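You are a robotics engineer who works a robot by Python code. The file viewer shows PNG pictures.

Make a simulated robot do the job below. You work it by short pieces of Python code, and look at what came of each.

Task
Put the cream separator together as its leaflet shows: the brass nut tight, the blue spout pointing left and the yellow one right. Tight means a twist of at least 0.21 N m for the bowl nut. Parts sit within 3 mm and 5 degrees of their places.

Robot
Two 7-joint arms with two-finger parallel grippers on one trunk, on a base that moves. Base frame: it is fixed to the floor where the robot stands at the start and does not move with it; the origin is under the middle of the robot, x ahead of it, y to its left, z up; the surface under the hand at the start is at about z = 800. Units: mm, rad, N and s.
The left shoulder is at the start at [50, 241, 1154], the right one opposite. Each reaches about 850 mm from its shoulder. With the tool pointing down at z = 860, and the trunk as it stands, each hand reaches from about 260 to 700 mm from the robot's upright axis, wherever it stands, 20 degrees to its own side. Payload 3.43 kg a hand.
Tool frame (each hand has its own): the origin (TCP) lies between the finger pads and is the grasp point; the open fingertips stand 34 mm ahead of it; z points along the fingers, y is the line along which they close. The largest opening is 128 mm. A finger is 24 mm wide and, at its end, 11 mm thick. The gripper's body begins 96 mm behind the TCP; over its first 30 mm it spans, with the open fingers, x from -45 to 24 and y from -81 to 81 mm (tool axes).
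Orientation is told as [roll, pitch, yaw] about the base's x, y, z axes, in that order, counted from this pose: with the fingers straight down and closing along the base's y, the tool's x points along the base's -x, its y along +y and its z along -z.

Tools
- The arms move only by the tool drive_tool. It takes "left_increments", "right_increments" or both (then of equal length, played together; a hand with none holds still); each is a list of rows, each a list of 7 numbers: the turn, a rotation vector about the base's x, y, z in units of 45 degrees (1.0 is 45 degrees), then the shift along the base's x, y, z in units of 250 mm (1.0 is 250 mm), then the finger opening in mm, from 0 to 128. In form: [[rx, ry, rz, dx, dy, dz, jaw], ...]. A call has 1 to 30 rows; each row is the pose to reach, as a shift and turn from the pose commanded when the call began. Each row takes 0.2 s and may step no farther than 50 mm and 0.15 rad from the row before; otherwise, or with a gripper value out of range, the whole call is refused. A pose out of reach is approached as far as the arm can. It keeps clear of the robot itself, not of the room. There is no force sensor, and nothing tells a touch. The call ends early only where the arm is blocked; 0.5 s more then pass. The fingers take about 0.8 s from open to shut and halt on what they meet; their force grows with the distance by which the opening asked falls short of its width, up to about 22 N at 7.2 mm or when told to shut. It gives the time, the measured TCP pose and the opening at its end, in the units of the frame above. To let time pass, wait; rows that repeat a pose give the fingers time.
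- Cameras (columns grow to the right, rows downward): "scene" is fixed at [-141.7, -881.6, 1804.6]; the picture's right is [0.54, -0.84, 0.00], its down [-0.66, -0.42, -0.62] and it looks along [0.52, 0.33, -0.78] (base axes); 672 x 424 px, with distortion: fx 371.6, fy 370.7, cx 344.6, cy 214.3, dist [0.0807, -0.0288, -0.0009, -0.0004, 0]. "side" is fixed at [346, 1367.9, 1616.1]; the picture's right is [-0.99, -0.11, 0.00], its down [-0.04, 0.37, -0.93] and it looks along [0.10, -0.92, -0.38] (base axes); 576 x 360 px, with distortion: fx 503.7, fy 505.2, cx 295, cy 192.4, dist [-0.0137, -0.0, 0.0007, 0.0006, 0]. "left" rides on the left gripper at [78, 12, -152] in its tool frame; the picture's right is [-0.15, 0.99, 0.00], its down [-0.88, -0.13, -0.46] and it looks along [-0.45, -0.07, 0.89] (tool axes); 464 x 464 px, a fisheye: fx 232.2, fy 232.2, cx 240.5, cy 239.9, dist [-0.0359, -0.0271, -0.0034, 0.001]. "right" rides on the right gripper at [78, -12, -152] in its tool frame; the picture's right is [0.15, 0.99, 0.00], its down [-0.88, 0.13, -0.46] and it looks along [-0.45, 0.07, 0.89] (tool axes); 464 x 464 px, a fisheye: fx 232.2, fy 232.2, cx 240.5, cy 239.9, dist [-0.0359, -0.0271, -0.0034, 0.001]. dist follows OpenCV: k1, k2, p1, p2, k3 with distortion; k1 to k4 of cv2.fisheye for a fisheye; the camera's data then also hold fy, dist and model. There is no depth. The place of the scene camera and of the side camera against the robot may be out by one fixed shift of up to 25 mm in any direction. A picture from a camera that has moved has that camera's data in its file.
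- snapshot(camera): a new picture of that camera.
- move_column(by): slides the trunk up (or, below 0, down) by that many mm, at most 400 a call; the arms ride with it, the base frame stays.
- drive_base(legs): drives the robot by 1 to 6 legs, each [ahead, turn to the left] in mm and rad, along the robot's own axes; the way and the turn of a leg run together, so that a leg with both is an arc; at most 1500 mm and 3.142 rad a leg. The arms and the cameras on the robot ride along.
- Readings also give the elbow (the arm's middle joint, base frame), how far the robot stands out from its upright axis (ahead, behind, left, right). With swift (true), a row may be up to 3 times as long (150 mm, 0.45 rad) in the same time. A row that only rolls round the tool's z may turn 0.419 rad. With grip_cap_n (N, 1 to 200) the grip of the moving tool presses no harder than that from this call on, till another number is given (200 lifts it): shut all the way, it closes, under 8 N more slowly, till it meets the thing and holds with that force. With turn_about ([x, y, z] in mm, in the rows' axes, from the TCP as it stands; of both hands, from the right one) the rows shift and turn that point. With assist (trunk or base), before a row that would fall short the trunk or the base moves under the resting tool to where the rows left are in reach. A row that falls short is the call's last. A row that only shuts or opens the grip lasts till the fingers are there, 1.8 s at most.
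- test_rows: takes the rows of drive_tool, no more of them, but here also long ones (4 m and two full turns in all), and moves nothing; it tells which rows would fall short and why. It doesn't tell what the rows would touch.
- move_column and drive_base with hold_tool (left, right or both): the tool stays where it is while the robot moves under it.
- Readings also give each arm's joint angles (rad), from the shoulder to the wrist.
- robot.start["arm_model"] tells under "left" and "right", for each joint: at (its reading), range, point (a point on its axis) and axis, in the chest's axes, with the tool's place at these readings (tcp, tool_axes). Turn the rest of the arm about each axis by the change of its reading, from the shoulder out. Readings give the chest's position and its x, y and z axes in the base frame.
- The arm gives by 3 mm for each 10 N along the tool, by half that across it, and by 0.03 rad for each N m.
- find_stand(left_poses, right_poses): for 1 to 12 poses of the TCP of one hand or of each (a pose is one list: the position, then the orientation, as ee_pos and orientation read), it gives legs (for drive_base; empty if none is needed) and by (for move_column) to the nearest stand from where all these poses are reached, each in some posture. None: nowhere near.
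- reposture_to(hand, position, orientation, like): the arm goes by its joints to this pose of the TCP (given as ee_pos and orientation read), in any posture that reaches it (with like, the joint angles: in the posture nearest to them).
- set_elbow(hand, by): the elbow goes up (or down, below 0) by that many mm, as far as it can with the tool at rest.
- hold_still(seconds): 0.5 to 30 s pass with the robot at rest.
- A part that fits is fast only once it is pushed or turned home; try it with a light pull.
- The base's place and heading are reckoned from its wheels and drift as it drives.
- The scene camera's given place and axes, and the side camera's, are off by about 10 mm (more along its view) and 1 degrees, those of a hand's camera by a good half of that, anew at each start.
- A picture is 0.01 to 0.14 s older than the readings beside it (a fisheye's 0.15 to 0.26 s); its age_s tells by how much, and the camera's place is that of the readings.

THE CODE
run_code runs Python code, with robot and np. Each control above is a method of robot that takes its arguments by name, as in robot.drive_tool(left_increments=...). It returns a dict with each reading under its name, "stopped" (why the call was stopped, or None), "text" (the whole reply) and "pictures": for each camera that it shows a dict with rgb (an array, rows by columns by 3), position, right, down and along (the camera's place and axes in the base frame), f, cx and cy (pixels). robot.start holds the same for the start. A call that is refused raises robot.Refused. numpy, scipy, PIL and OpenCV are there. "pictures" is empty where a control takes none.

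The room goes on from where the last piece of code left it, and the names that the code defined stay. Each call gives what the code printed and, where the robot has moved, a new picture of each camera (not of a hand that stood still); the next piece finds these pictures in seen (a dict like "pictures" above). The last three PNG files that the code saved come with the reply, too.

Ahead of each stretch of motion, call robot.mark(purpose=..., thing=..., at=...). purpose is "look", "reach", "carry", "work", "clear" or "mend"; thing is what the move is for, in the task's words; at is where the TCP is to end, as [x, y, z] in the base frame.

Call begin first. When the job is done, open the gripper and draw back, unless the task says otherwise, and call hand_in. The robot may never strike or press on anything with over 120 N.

Request:
begin()

```text
The code runs in /workdir/runs/start0.
t: 0.0
left_ee_pos: [301.6, -46.9, 1176.7]
left_orientation: [0.0, 0.001, 0.0]
left_gripper_width: 127.7
left_joint angles: [2.1, 0.052, -1.264, 1.564, -1.019, 1.864, -1.463]
left_elbow: [313.3, 236.7, 1317.5]
right_ee_pos: [307.1, -404.4, 1088.1]
right_orientation: [-0.001, -0.001, -0.001]
right_gripper_width: 128.0
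right_joint angles: [0.171, 1.808, 0.286, 2.054, -1.134, 1.85, -2.581]
right_elbow: [55.5, -540.7, 1234.9]
trunk travel left (down, up): [-325.0, 76.0]
robot x, y, heading: [0.7, -0.1, -0.003]
stands out: [378.0, 280.0, 299.0, 610.0]
chest position: [0.8, -1.5, 1153.0]
chest axes: [[1.0, 0.0, 0.0], [0.0, 1.0, 0.0], [0.0, 0.0, 1.0]]
at 0 s; pictures: scene, right, left, side
```

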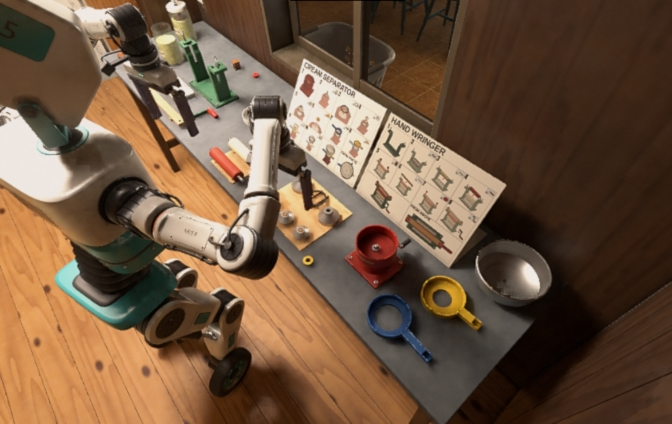

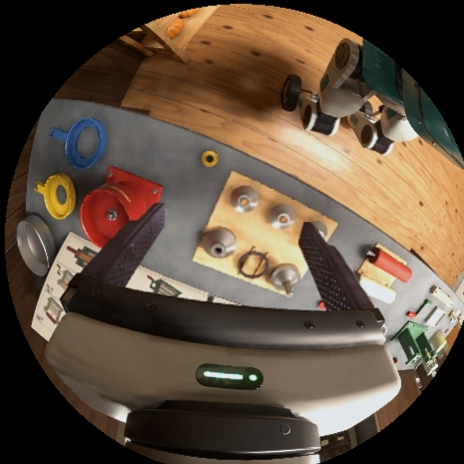

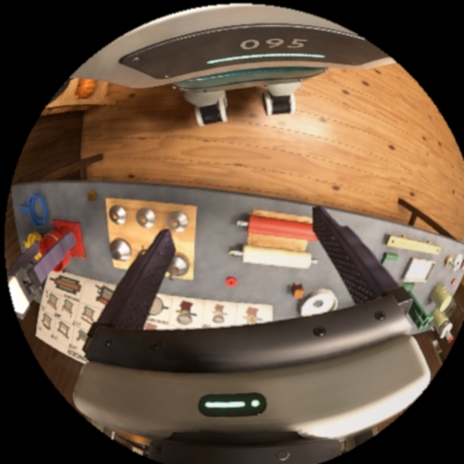

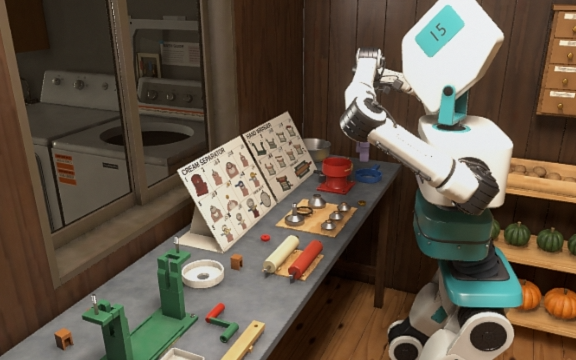

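```python
import cv2, os
from PIL import Image
print(robot.start.keys())
P=robot.start['pictures']
for k,v in P.items():
    print(k,{a:(b if a!='rgb' else b.shape) for a,b in v.items()})
print(robot.start['arm_model'])
def crop(p,box,s,name):
    im=Image.fromarray(p['rgb'] if isinstance(p,dict) else p).crop(box)
    im=im.resize((int(im.width*s),int(im.height*s)),Image.LANCZOS); im.save(name)
crop(P['scene'],(275,50,405,200),7,'a.png')
crop(P['side'],(170,125,290,260),8,'b.png')
crop(P['scene'],(260,160,560,380),4,'c.png')
print(os.getcwd(), os.listdir('.'))
```

```text
dict_keys(['stopped', 'text', 't', 'left_ee_pos', 'left_orientation', 'left_gripper_width', 'left_joint angles', 'left_elbow', 'right_ee_pos', 'right_orientation', 'right_gripper_width', 'right_joint angles', 'right_elbow', 'trunk travel left (down, up)', 'robot x, y, heading', 'stands out', 'chest position', 'chest axes', 'pictures', 'arm_model'])
scene {'position': array([-141.7, -881.6, 1804.6]), 'right': array([ 0.5389, -0.8424,  0.    ]), 'down': array([-0.6609, -0.4228, -0.62  ]), 'along': array([ 0.5223,  0.3341, -0.7846]), 'f': 371.6, 'cx': 344.6, 'cy': 214.3, 'fy': 370.7, 'dist': array([ 0.0807, -0.0288, -0.0009, -0.0004,  0.    ]), 'model': 'radial', 'age_s': 0.102, 'rgb': (424, 672, 3)}
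right {'position': array([ 230.7, -415.6, 1241.4]), 'right': array([-0.1469,  0.9891,  0.0017]), 'down': array([0.8806, 0.13  , 0.4558]), 'along': array([ 0.4506,  0.0684, -0.8902]), 'f': 232.2, 'cx': 240.5, 'cy': 239.9, 'fy': 232.2, 'dist': array([-0.0359, -0.0271, -0.0034,  0.001 ]), 'model': 'fisheye', 'age_s': 0.23, 'rgb': (464, 464, 3)}
left {'position': array([ 225.5,  -34.8, 1328.3]), 'right': array([ 1.466e-01,  9.892e-01, -8.000e-04]), 'down': array([ 0.8812, -0.1302,  0.4544]), 'along': array([ 0.4495, -0.0674, -0.8908]), 'f': 232.2, 'cx': 240.5, 'cy': 239.9, 'fy': 232.2, 'dist': array([-0.0359, -0.0271, -0.0034,  0.001 ]), 'model': 'fisheye', 'age_s': 0.161, 'rgb': (464, 464, 3)}
side {'position': array([ 346. , 1367.9, 1616.1]), 'right': array([-0.9939, -0.1107,  0.    ]), 'down': array([-0.0417,  0.3742, -0.9264]), 'along': array([ 0.1026, -0.9207, -0.3766]), 'f': 503.7, 'cx': 295.0, 'cy': 192.4, 'fy': 505.2, 'dist': array([-0.0137, -0.    ,  0.0007,  0.0006,  0.    ]), 'model': 'radial', 'age_s': 0.116, 'rgb': (360, 576, 3)}
{'left': {'at': [2.09981, 0.05253, -1.26414, 1.56347, -1.01892, 1.86384, -1.46241], 'range': [[-1.15192, 2.96706], [-0.40143, 2.56563], [-2.56563, 2.56563], [0.03491, 2.51327], [-2.86234, 2.86234], [-2.00713, 2.00713], [-3.00197, 3.00197]], 'point': [[50.0, 176.8, 0.0], [50.0, 241.2, 0.0], [130.2, 246.0, 46.9], [315.1, 238.4, 161.9], [322.5, 148.2, 199.8], [301.5, -45.9, 258.9], [301.5, -45.9, 203.9]], 'axis': [[0.0, -1.0, 0.0], [-0.5047, 0.0, 0.8633], [-0.8621, -0.0525, -0.504], [0.4948, -0.3015, -0.815], [0.1028, 0.9516, -0.2896], [0.9942, -0.1073, 0.0001], [0.0, 0.0008, 1.0]], 'slides': [False, False, False, False, False, False, False], 'tcp': [301.5, -46.1, 22.9], 'tool_axes': [[-1.0, -0.0008, 0.0], [-0.0008, 1.0, -0.0008], [0.0, -0.0008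, -1.0]]}, 'right': {'at': [0.17034, 1.80816, 0.28676, 2.05478, -1.13377, 1.85005, -2.58169], 'range': [[-1.15192, 2.96706], [-0.40143, 2.56563], [-2.56563, 2.56563], [0.03491, 2.51327], [-2.86234, 2.86234], [-2.00713, 2.00713], [-3.00197, 3.00197]], 'point': [[50.0, -176.7, 0.0], [50.0, -241.1, 0.0], [46.3, -331.5, 21.6], [55.6, -541.1, 80.5], [141.4, -508.7, 115.1], [307.5, -404.4, 171.4], [307.5, -404.4, 116.4]], 'axis': [[0.0, -1.0, 0.0], [-0.9855, 0.0, -0.1694], [-0.0398, -0.972, 0.2317], [-0.4367, 0.2255, 0.8709], [0.8141, 0.5111, 0.2758], [-0.5317, 0.8469, 0.0], [0.0001, 0.0001, -1.0]], 'slides': [False, False, False, False, False, False, False], 'tcp': [307.5, -404.4, -64.6], 'tool_axes': [[-1.0, -0.0007, -0.0001], [-0.0007, 1.0, 0.0001], [0.0001, 0.0001, -1.0]]}}
/workdir/runs/start0 ['now.json', '.link', '.new', 'a.png', '.mark', 'c.png', '.shown', 'printed.txt', 'pics', 'b.png']
at 0 s; pictures: a.png, b.png, c.png
```

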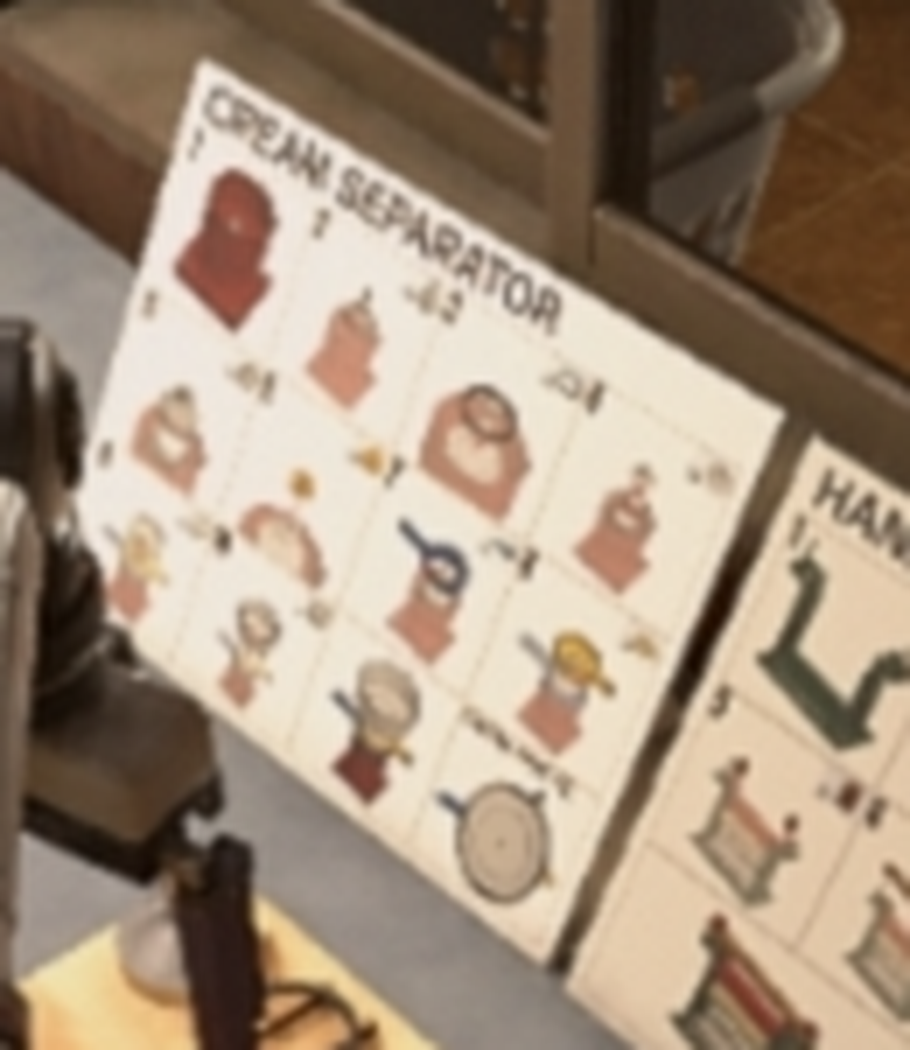

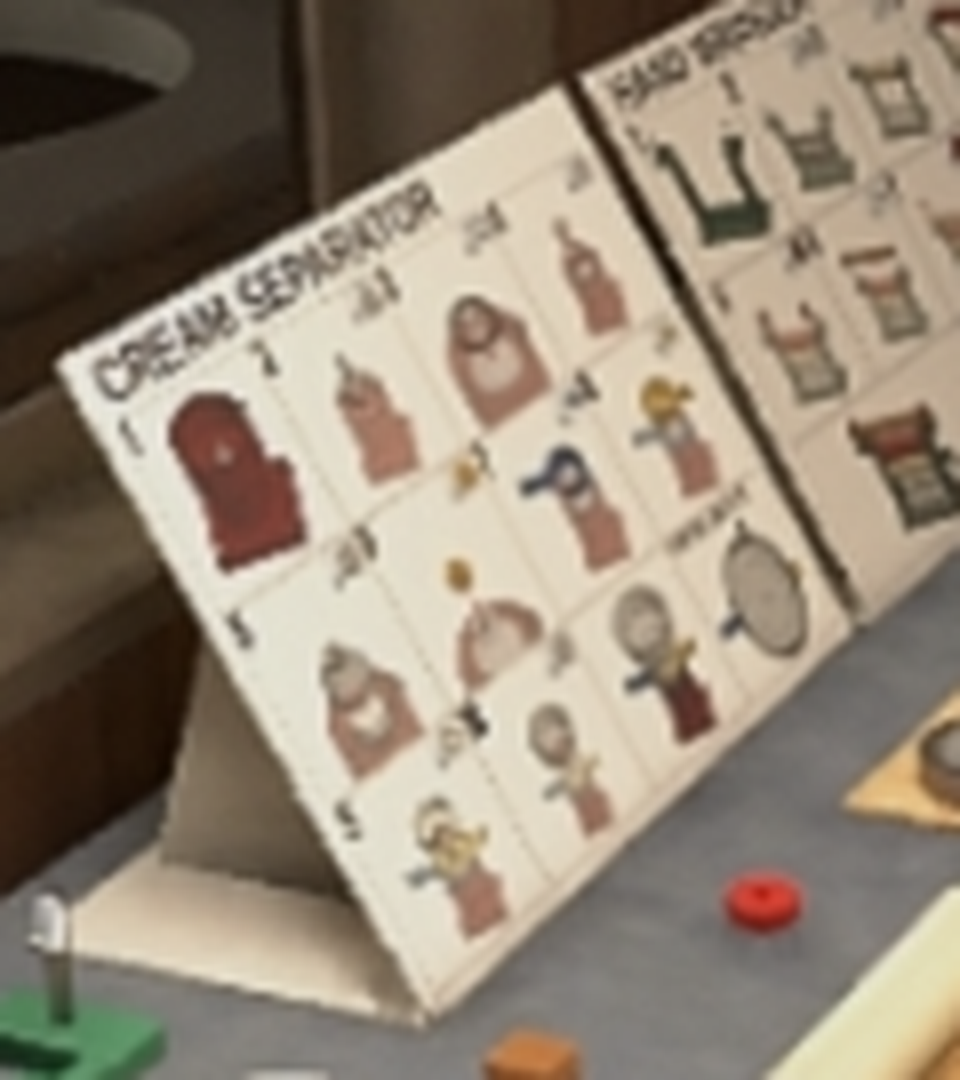

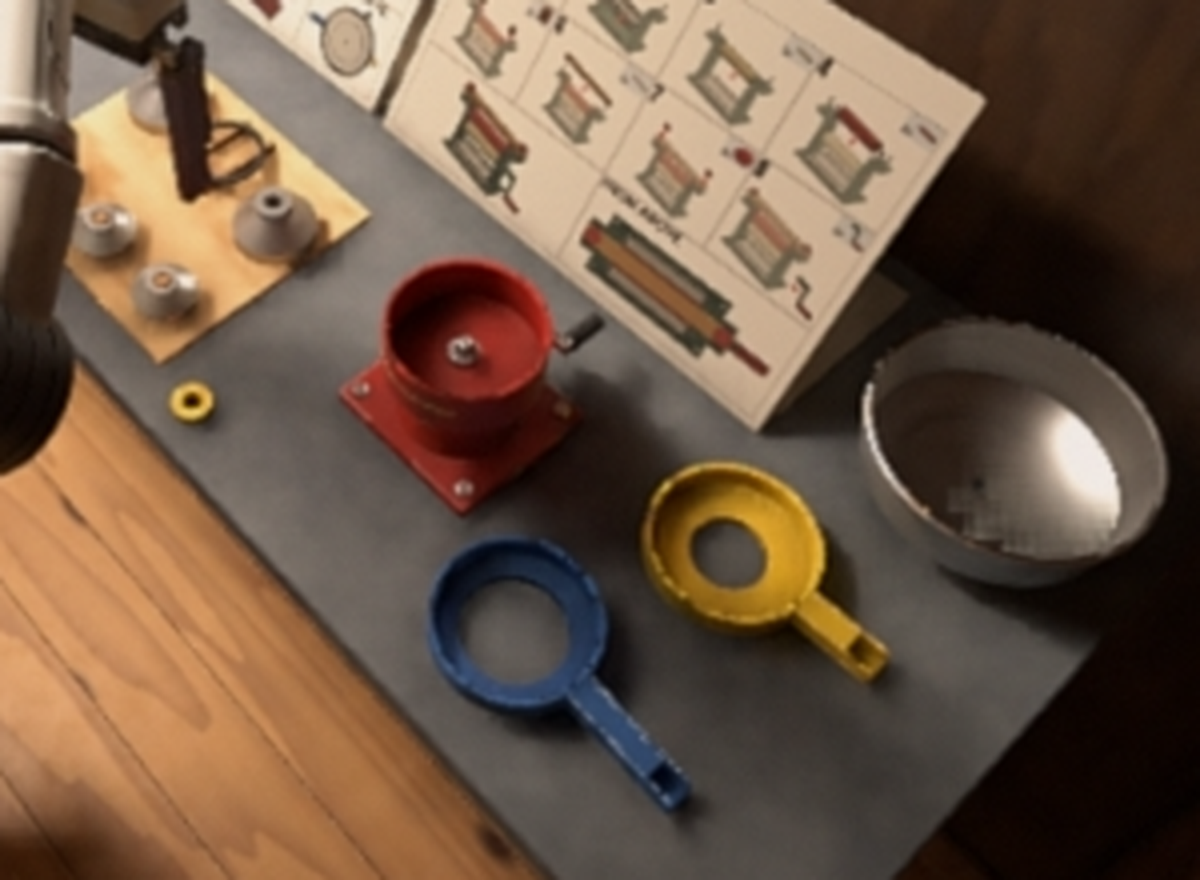

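```python
from scipy.spatial.transform import Rotation as Rot
from scipy.optimize import least_squares
np.set_printoptions(precision=3,suppress=True,linewidth=160)
def camR(p): return np.array([p['right'],p['down'],p['along']],float)
def Kmat(p): return np.array([[p['f'],0,p['cx']],[0,p.get('fy',p['f']),p['cy']],[0,0,1.]])
def proj(p,X):
    X=np.atleast_2d(np.array(X,float)); c=(X-p['position'])@camR(p).T
    if p['model']=='fisheye':
        r=np.hypot(c[:,0],c[:,1]); th=np.arctan2(r,c[:,2]); k=p['dist']
        td=th*(1+k[0]*th**2+k[1]*th**4+k[2]*th**6+k[3]*th**8); s=td/np.maximum(r,1e-9)
        x=c[:,0]*s;y=c[:,1]*s
    else:
        x=c[:,0]/c[:,2];y=c[:,1]/c[:,2];k=p['dist'];r2=x*x+y*y
        rad=1+k[0]*r2+k[1]*r2**2+k[4]*r2**3
        x,y=x*rad+2*k[2]*x*y+k[3]*(r2+2*x*x), y*rad+k[2]*(r2+2*y*y)+2*k[3]*x*y
    return np.c_[p['f']*x+p['cx'],p['fy']*y+p['cy']]
def ray(p,uv):
    uv=np.atleast_2d(np.array(uv,float))
    if p['model']=='fisheye':
        x=(uv[:,0]-p['cx'])/p['f'];y=(uv[:,1]-p['cy'])/p['fy'];td=np.hypot(x,y);k=p['dist'];th=td.copy()
        for i in range(30):
            f=th*(1+k[0]*th**2+k[1]*th**4+k[2]*th**6+k[3]*th**8)-td
            th=th-f/(1+3*k[0]*th**2+5*k[1]*th**4+7*k[2]*th**6+9*k[3]*th**8)
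        s=np.sin(th)/np.maximum(td,1e-9); d=np.c_[x*s,y*s,np.cos(th)]
    else:
        n=cv2.undistortPoints(uv.reshape(-1,1,2),Kmat(p),np.array(p['dist'])).reshape(-1,2)
        d=np.c_[n,np.ones(len(n))]; d/=np.linalg.norm(d,axis=1)[:,None]
    return d@camR(p)
def onz(p,uv,z):
    d=ray(p,uv); t=(z-p['position'][2])/d[:,2]; return p['position']+d*t[:,None]
def tri(obs):
    A=np.zeros((3,3));b=np.zeros(3);L=[]
    for p,uv in obs:
        d=ray(p,uv)[0];M=np.eye(3)-np.outer(d,d);A+=M;b+=M@p['position'];L.append((M,p['position']))
    X=np.linalg.solve(A,b); return X,[round(float(np.linalg.norm(M@(X-o))),1) for M,o in L]
def warp(p,O,U,V,w,h,interp=cv2.INTER_CUBIC):
    jj,ii=np.meshgrid(np.arange(w),np.arange(h))
    X=np.array(O,float)+jj.reshape(-1,1)*np.array(U,float)+ii.reshape(-1,1)*np.array(V,float)
    uv=proj(p,X).astype(np.float32)
    return cv2.remap(p['rgb'],uv[:,0].reshape(h,w),uv[:,1].reshape(h,w),interp)
def topview(p,z,xr,yr,s=1.5,step=50):
    w=int((yr[1]-yr[0])*s);h=int((xr[1]-xr[0])*s)
    im=warp(p,[xr[1],yr[1],z],[0,-1/s,0],[-1/s,0,0],w,h).copy()
    for x in range(int(np.ceil(xr[0]/step))*step,int(xr[1])+1,step):
        v=int((xr[1]-x)*s); cv2.line(im,(0,v),(8,v),(0,255,0),1); cv2.putText(im,str(x),(10,v+4),0,0.4,(0,255,0),1)
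        for y in range(int(np.ceil(yr[0]/step))*step,int(yr[1])+1,step):
            cv2.drawMarker(im,(int((yr[1]-y)*s),v),(0,255,0),cv2.MARKER_CROSS,5,1)
    for y in range(int(np.ceil(yr[0]/step))*step,int(yr[1])+1,step):
        u=int((yr[1]-y)*s); cv2.putText(im,str(y),(u-14,12),0,0.4,(0,255,0),1)
    return im
def save(im,n): Image.fromarray(im).save(n)
S0=P
save(np.vstack([topview(P['scene'],800,(200,800),(-1100,500),0.9,100),topview(P['right'],800,(200,800),(-1100,500),0.9,100)]),'a.png')
save(np.vstack([topview(P['left'],800,(200,800),(-900,700),0.9,100),topview(P['side'],800,(200,800),(-900,700),0.9,100)]),'b.png')
crop(P['right'],(170,140,350,310),6,'c.png')
```

```text
at 0 s; pictures: a.png, b.png, c.png
```

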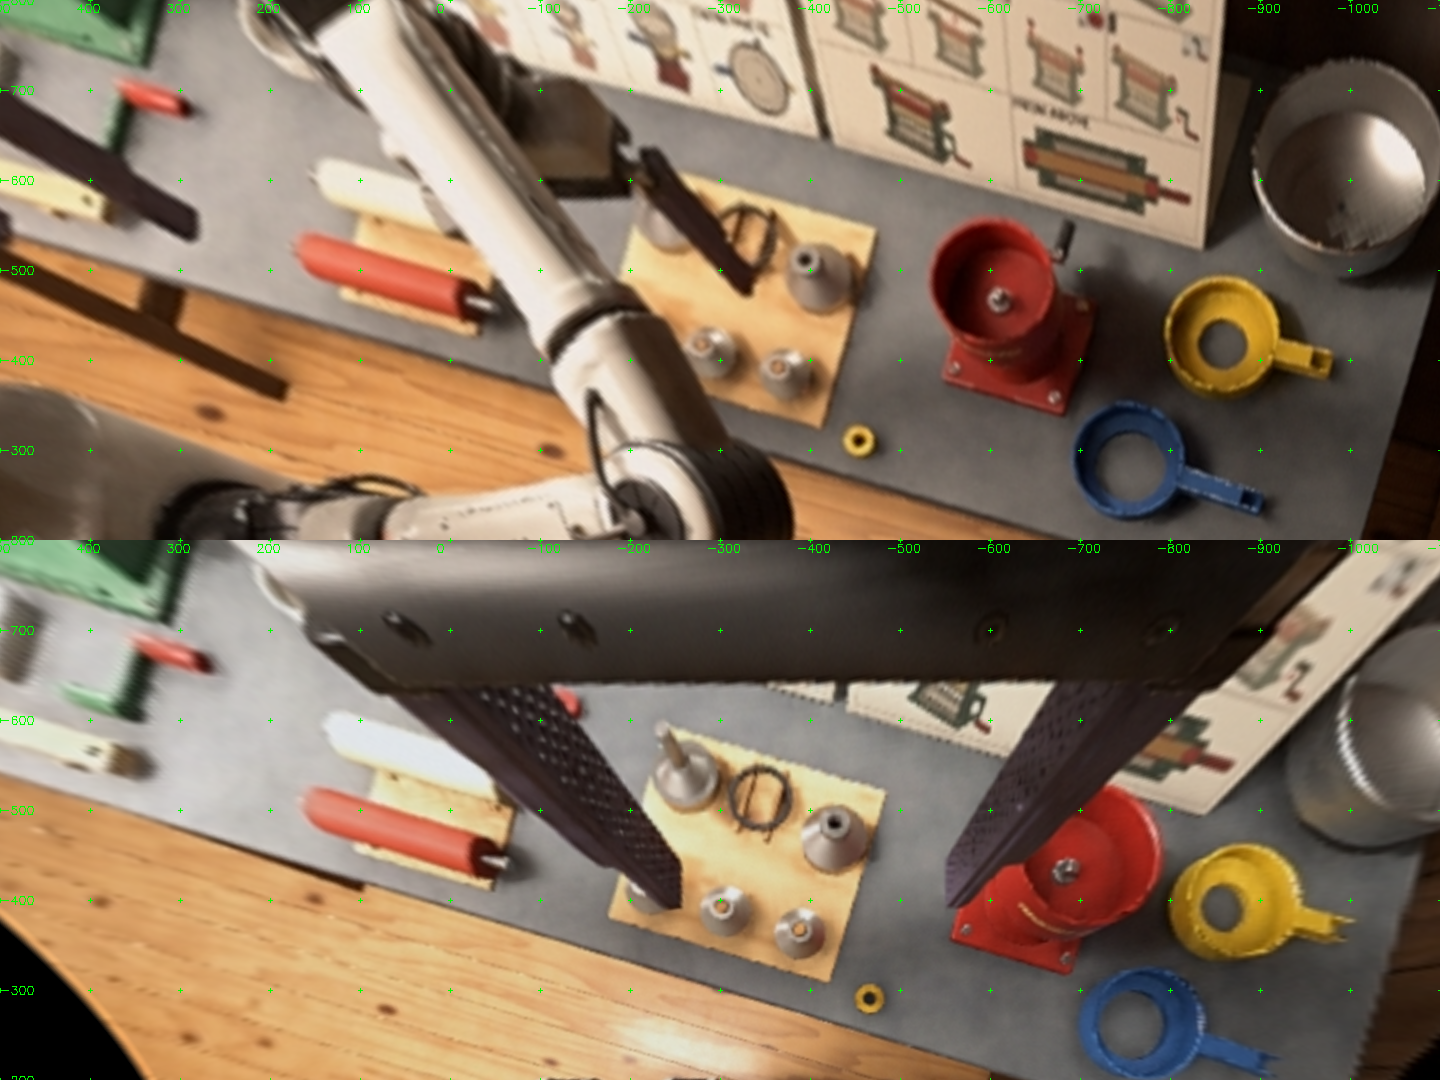

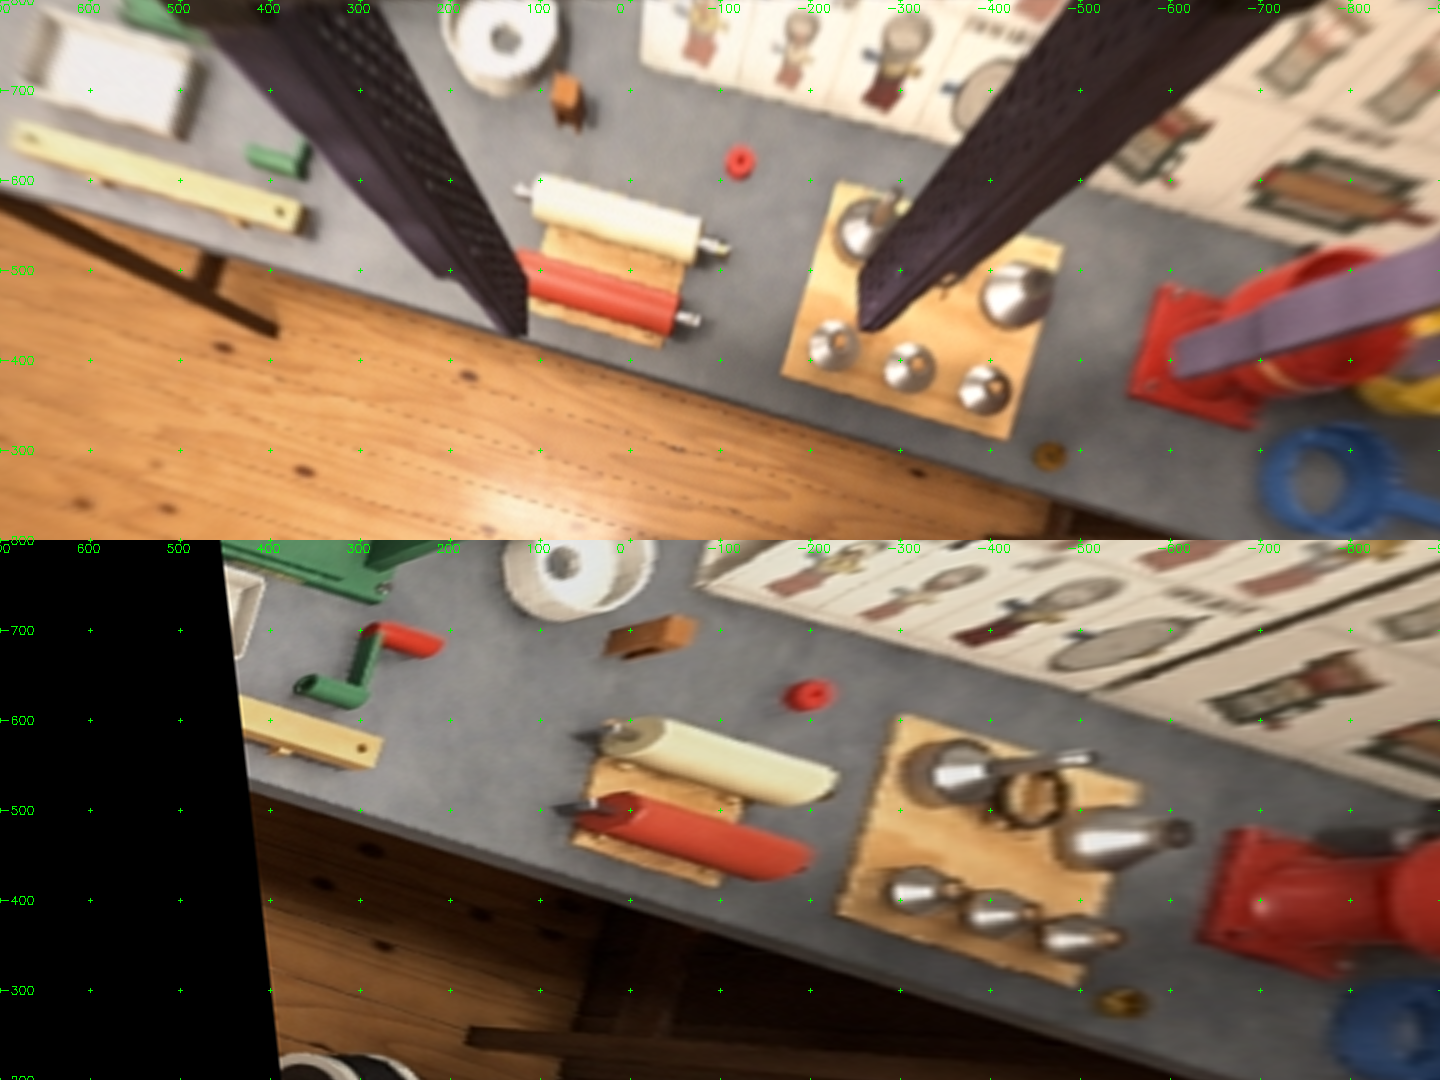

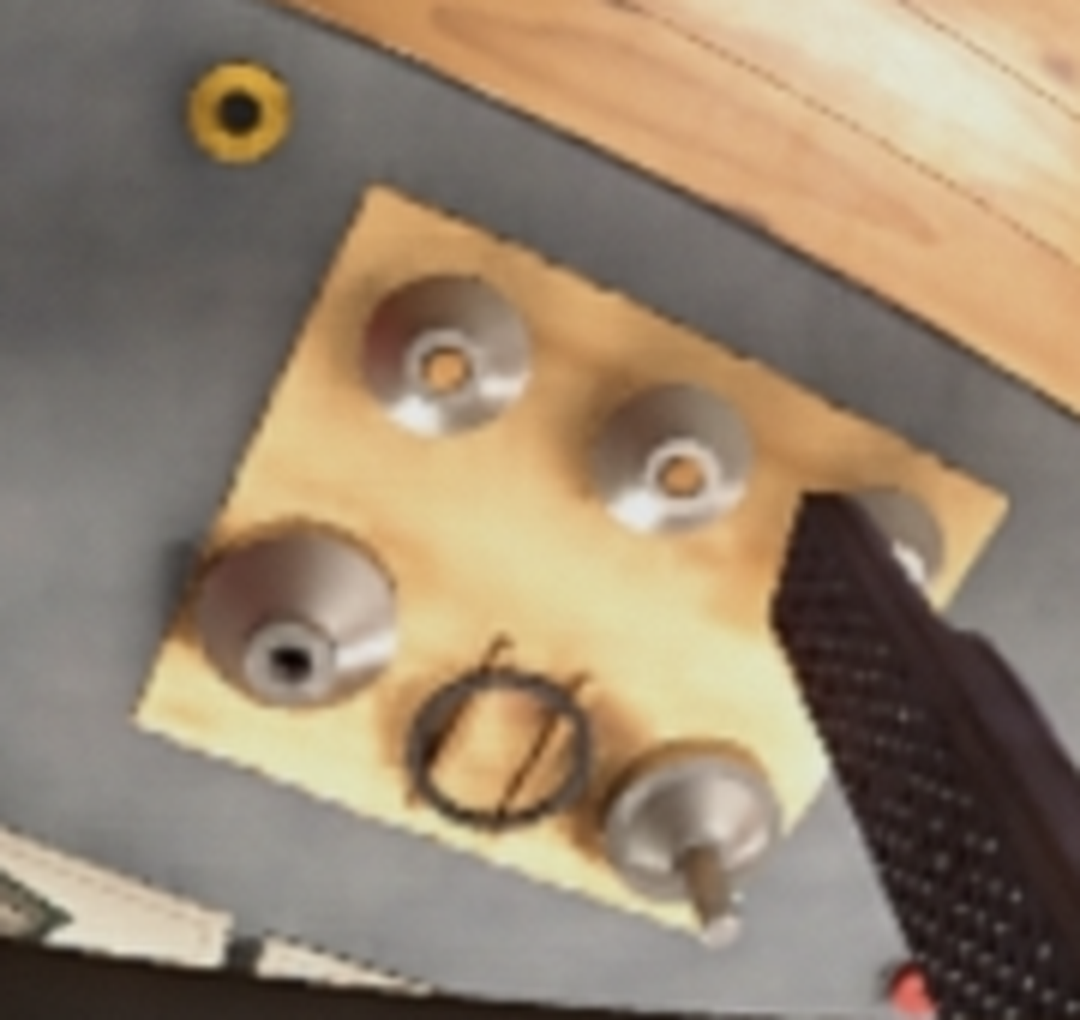

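```python
crop(P['side'],(265,130,405,250),9,'a.png')
crop(P['side'],(165,230,275,310),9,'b.png')
crop(P['left'],(0,170,232,370),5,'c.png')
```

```text
at 0 s; pictures: a.png, b.png, c.png
```

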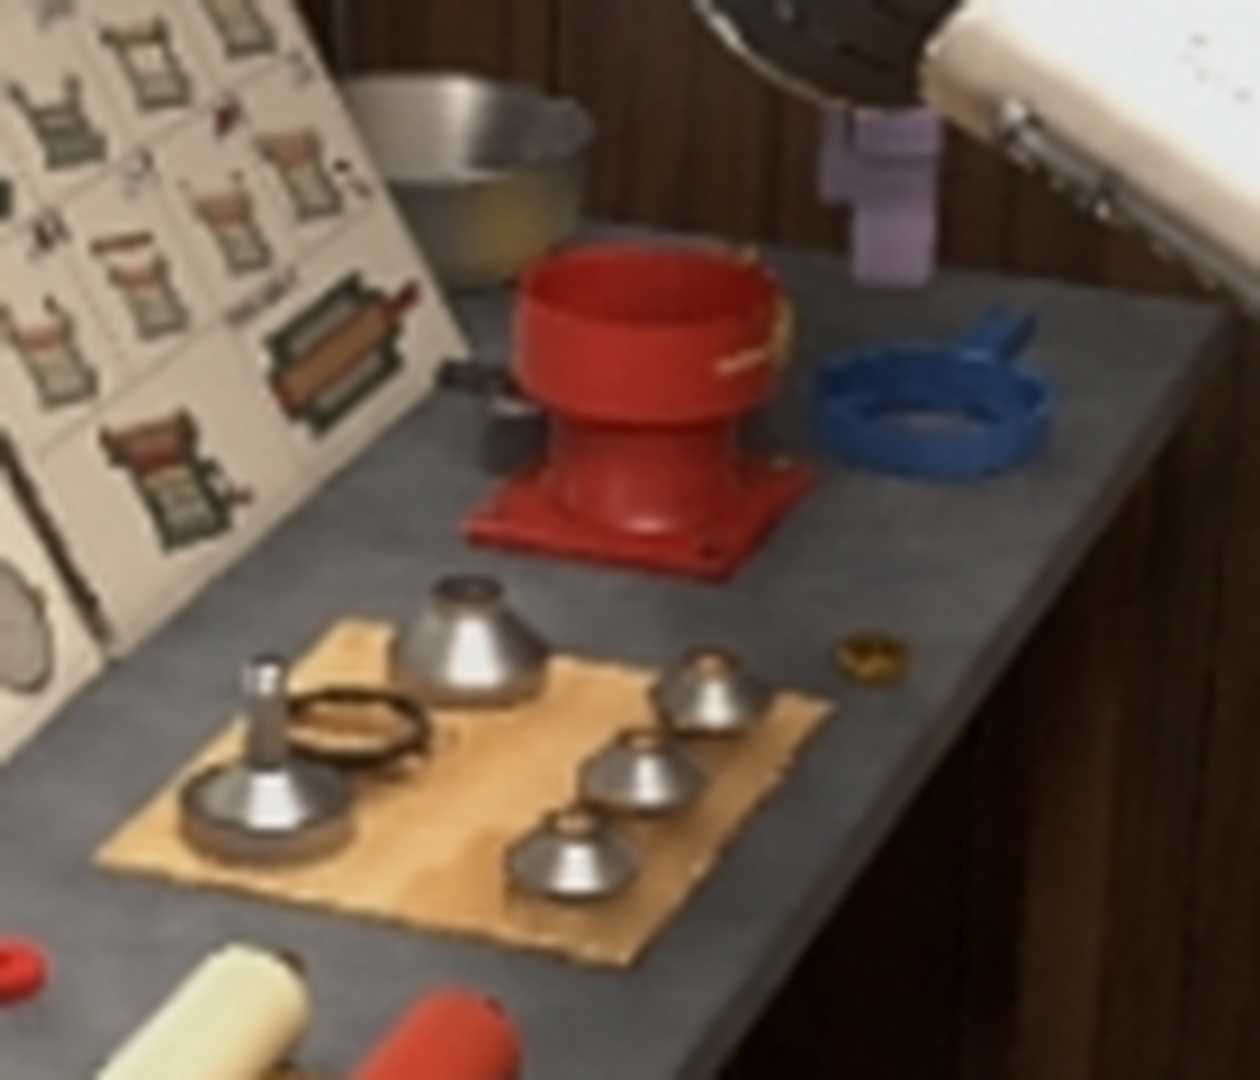

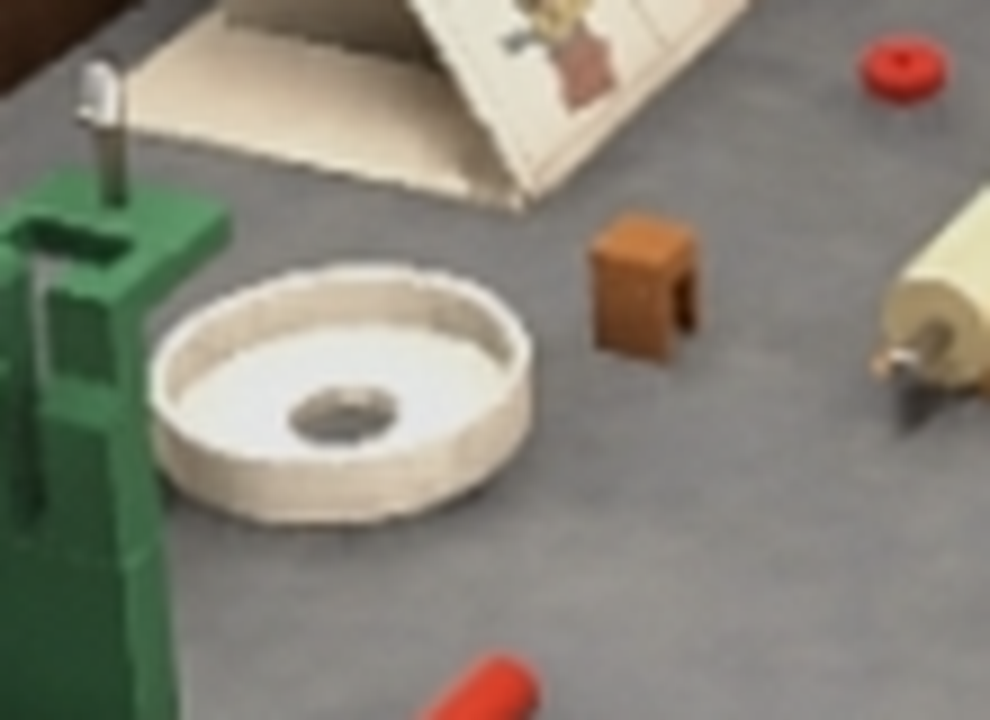

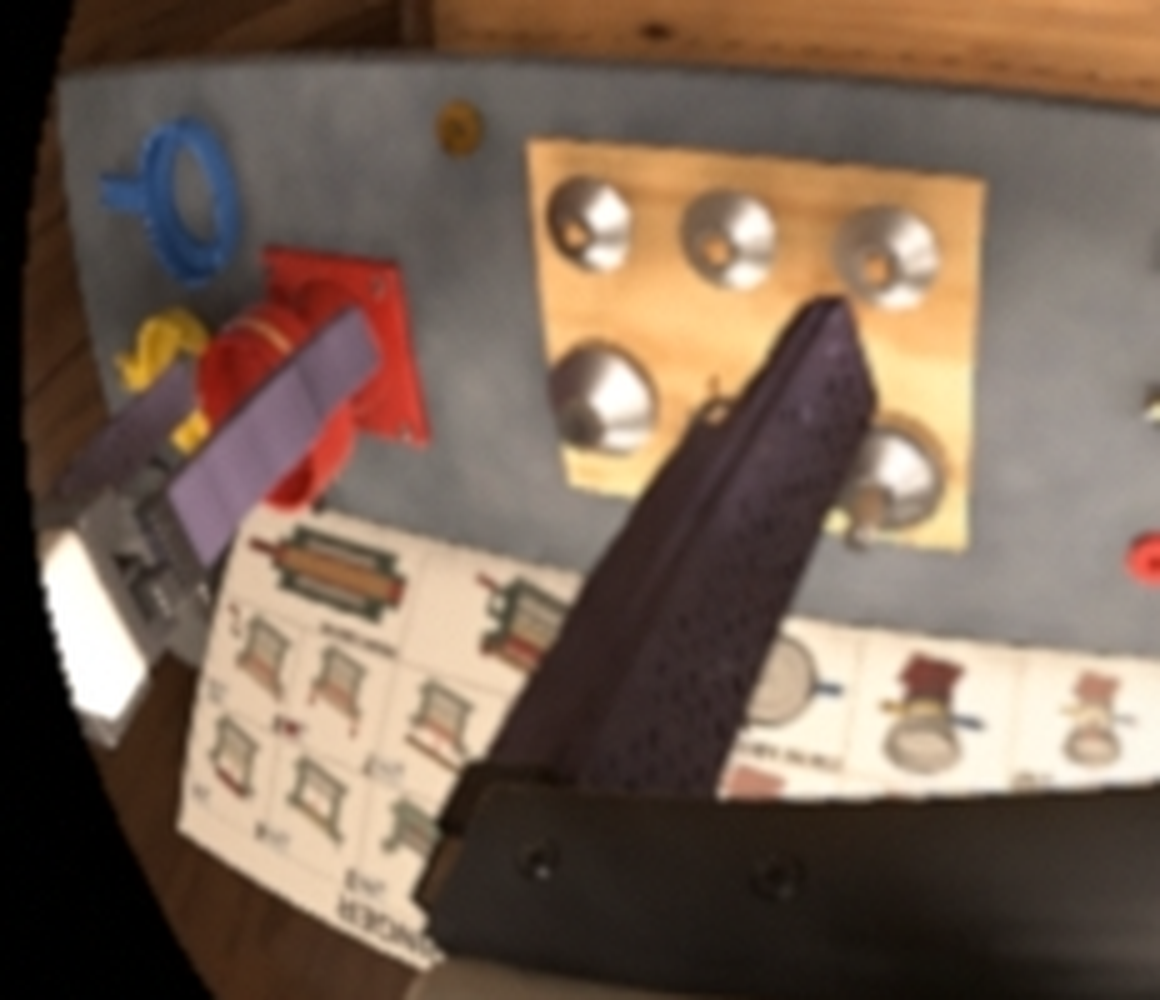

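```python
def unc(xy,o,s): return (o[0]+(xy[0]+.5)/s-.5,o[1]+(xy[1]+.5)/s-.5)
R_=lambda *a:('right',unc(a,(170,140),6)); L_=lambda *a:('left',unc(a,(0,170),5)); D_=lambda *a:('side',unc(a,(265,130),9)); C_=lambda *a:('scene',unc(a,(260,160),4))
pts={'bNR':[R_(372,183),L_(528,140),D_(835,706),C_(162,362)],
'bNL':[R_(1008,500),L_(987,182),D_(628,965)],
'bFR':[R_(135,718),L_(570,484),D_(350,620),C_(371,214)],
'bFL':[L_(967,549),D_(95,857)],
'nut':[R_(239,111),L_(456,129),D_(870,652),C_(191,399)],
'A':[R_(445,369),L_(574,236),D_(708,660),C_(161,279)],
'B':[R_(682,475),L_(714,250),D_(643,738),C_(101,214)],
'C':[L_(876,268),D_(575,820)],
'hood':[R_(290,660),D_(467,590),C_(273,201)],
'spin':[R_(720,928),D_(265,665)],
'ring':[R_(500,750),D_(352,722)],
}
for k,o in pts.items():
    print(k,tri([(S0[c],uv) for c,uv in o]), tri([(S0[c],uv) for c,uv in o if c in('left','right')]) if sum(c in('left','right') for c,_ in o)==2 else '')
crop(P['right'],(10,100,190,290),6,'a.png')
crop(P['scene'],(335,210,560,375),5.5,'b.png')
crop(P['left'],(200,190,380,340),6,'c.png')
```

```text
bNR (array([ 308.525, -418.279,  822.616]), [4.3, 13.6, 9.6, 9.6]) (array([ 310.888, -420.833,  795.259]), [1.4, 1.4])
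bNL (array([ 380.297, -174.42 ,  817.512]), [10.3, 12.8, 9.8]) (array([ 387.67 , -168.589,  786.418]), [1.8, 1.8])
bFR (array([ 518.18 , -479.62 ,  822.613]), [11.7, 14.4, 12.3, 11.4]) (array([ 528.343, -485.695,  790.635]), [2.7, 2.7])
bFL (array([ 586.765, -220.886,  832.935]), [9.7, 9.7]) 
nut (array([ 290.897, -460.738,  829.856]), [4.7, 13.3, 9.0, 8.8]) (array([ 291.346, -465.597,  802.34 ]), [1.3, 1.3])
A (array([ 358.313, -387.068,  852.716]), [8.0, 14.4, 10.3, 6.8]) (array([ 362.664, -389.739,  822.76 ]), [2.1, 2.1])
B (array([ 382.054, -308.169,  852.235]), [10.0, 13.9, 9.3, 8.5]) (array([ 385.886, -307.471,  823.284]), [1.8, 1.8])
C (array([ 400.809, -209.067,  868.644]), [5.4, 5.4]) 
hood (array([ 458.442, -428.195,  870.362]), [12.5, 5.5, 7.0]) 
spin (array([ 524.673, -273.964,  895.202]), [10.2, 10.2]) 
ring (array([ 497.698, -351.525,  838.91 ]), [8.7, 8.7])
at 0 s; pictures: a.png, b.png, c.png
```

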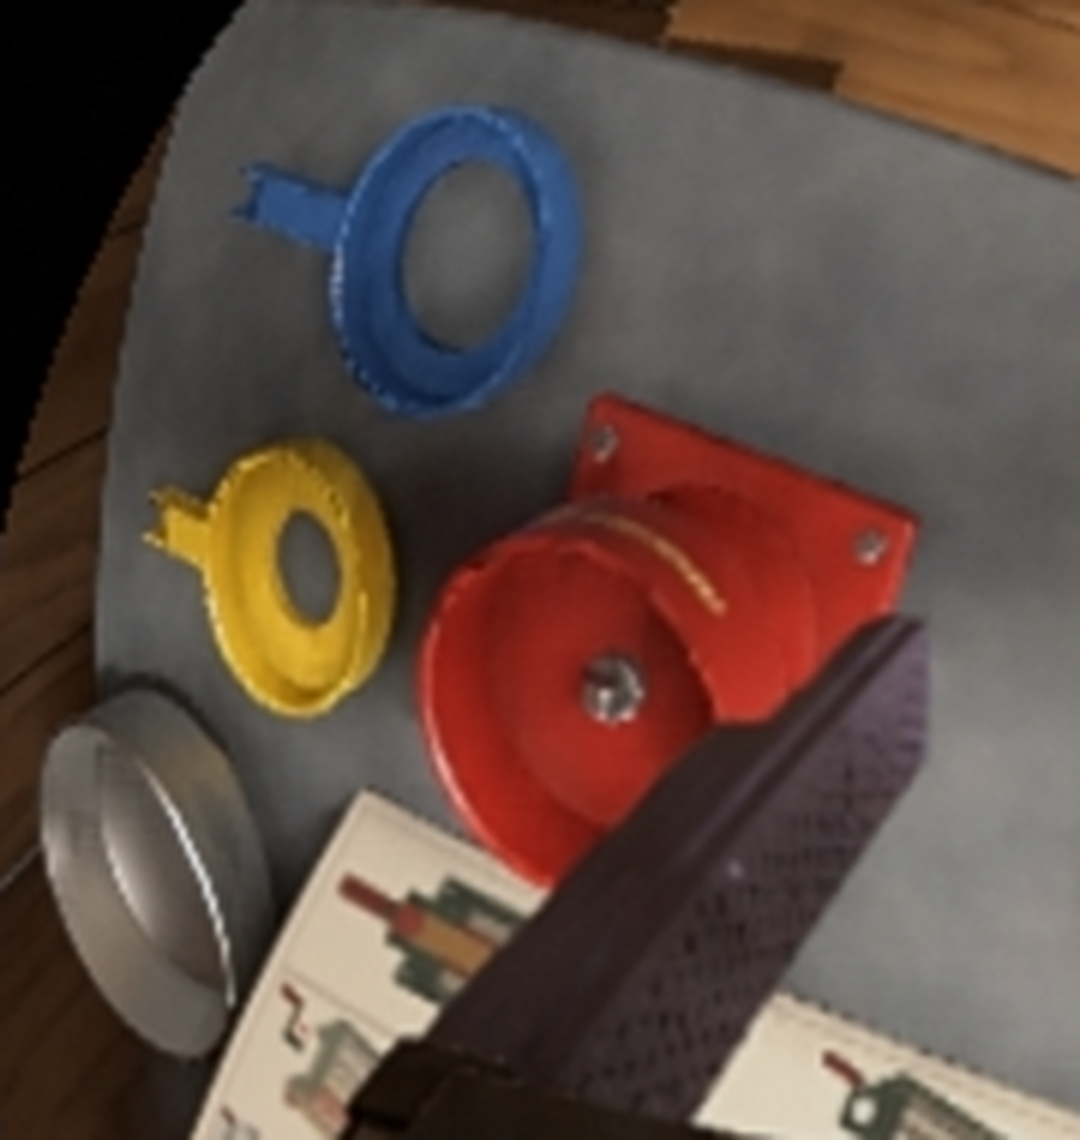

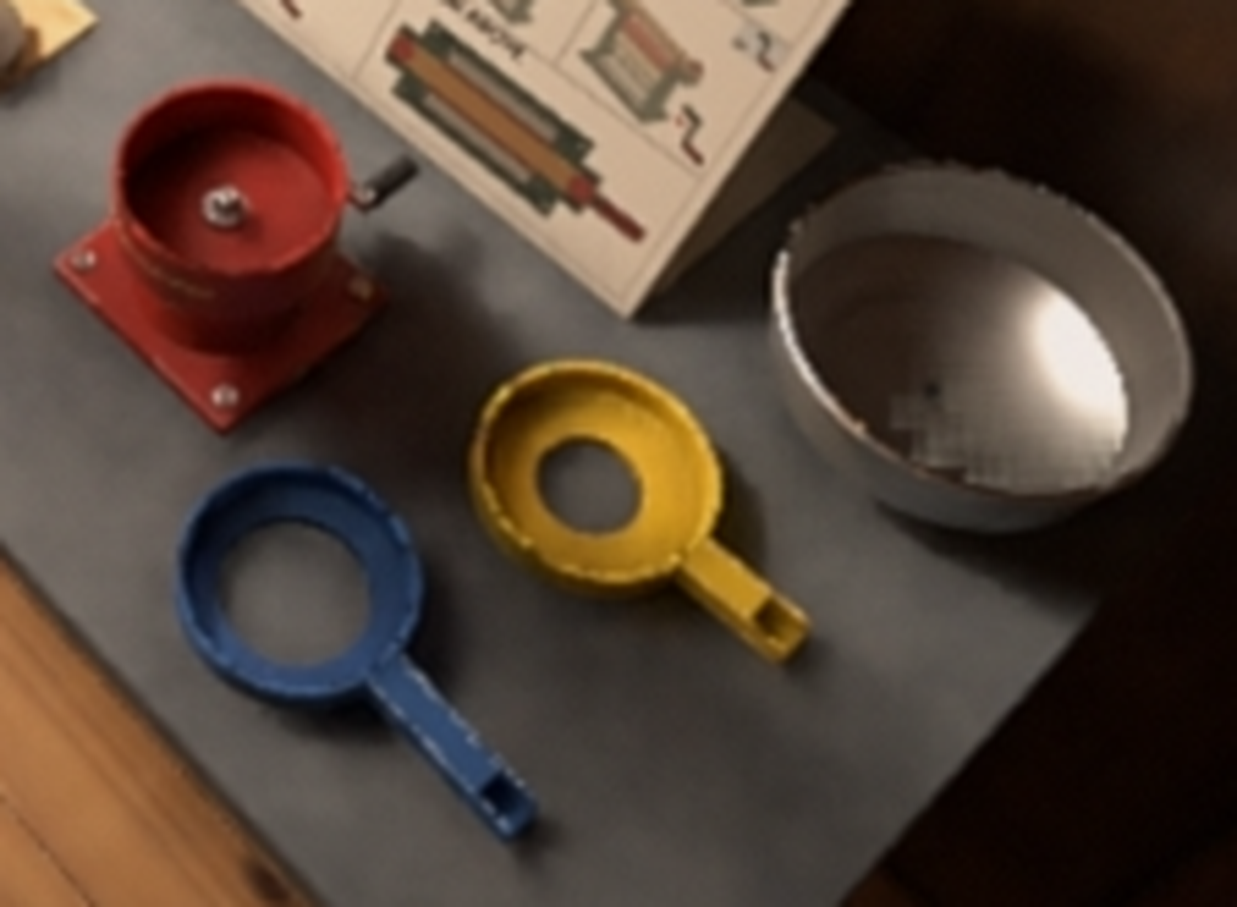

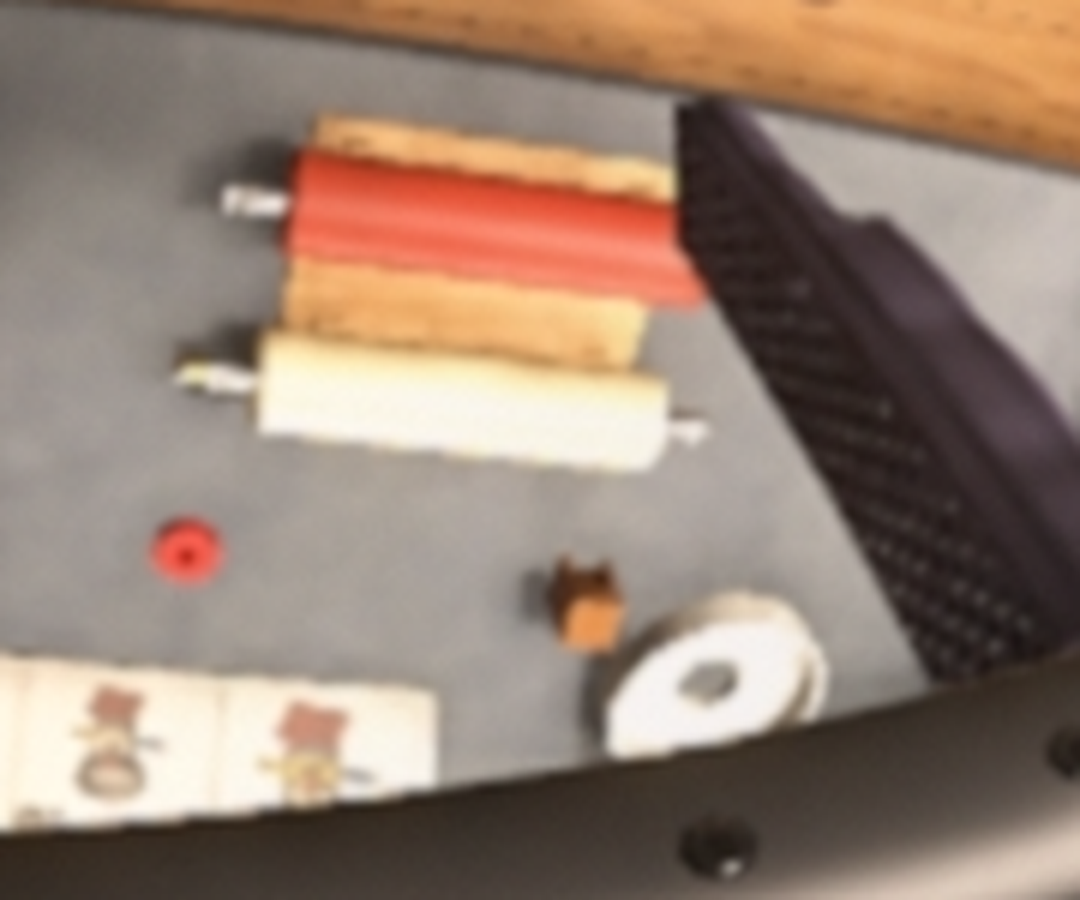

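```python
import time
def snap(c,n=1):
    ps=[robot.snapshot(camera=c)['pictures'][c] for i in range(n)]
    p=dict(ps[0]); p['rgb']=np.clip(np.mean([q['rgb'].astype(float) for q in ps],0)+.5,0,255).astype(np.uint8); return p
A0={c:snap(c,6) for c in ('scene','side','right','left')}
def rect(p,c4,w,h):
    d=ray(p,c4); cc=d@camR(p).T; n=(cc[:,:2]/cc[:,2:]).astype(np.float32)
    H=cv2.getPerspectiveTransform(np.float32([[0,0],[w,0],[w,h],[0,h]]),n)
    jj,ii=np.meshgrid(np.arange(w),np.arange(h)); q=np.c_[jj.ravel(),ii.ravel(),np.ones(w*h)]@H.T
    q=q/q[:,2:]; uv=proj(p,p['position']+q@camR(p)).astype(np.float32)
    return cv2.remap(p['rgb'],uv[:,0].reshape(h,w),uv[:,1].reshape(h,w),cv2.INTER_LANCZOS4)
cs=[unc(a,(275,50),7) for a in [(203,60),(785,412),(550,968),(48,575)]]
cd=[unc(a,(170,125),8) for a in [(55,358),(560,87),(853,630),(428,1015)]]
save(rect(A0['scene'],cs,1200,1000),'a.png'); save(rect(A0['side'],cd,1200,1000),'b.png')
for a,b in zip(cs,cd): print(tri([(S0['scene'],a),(S0['side'],b)]))
```

```text
(array([ 872.43 ,  -59.198, 1087.827]), [6.4, 6.4])
(array([ 762.123, -460.747, 1091.733]), [1.4, 1.4])
(array([ 621.269, -428.89 ,  832.213]), [0.9, 0.9])
(array([731.038, -23.275, 830.73 ]), [3.0, 3.0])
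at 0 s; pictures: a.png, b.png
```

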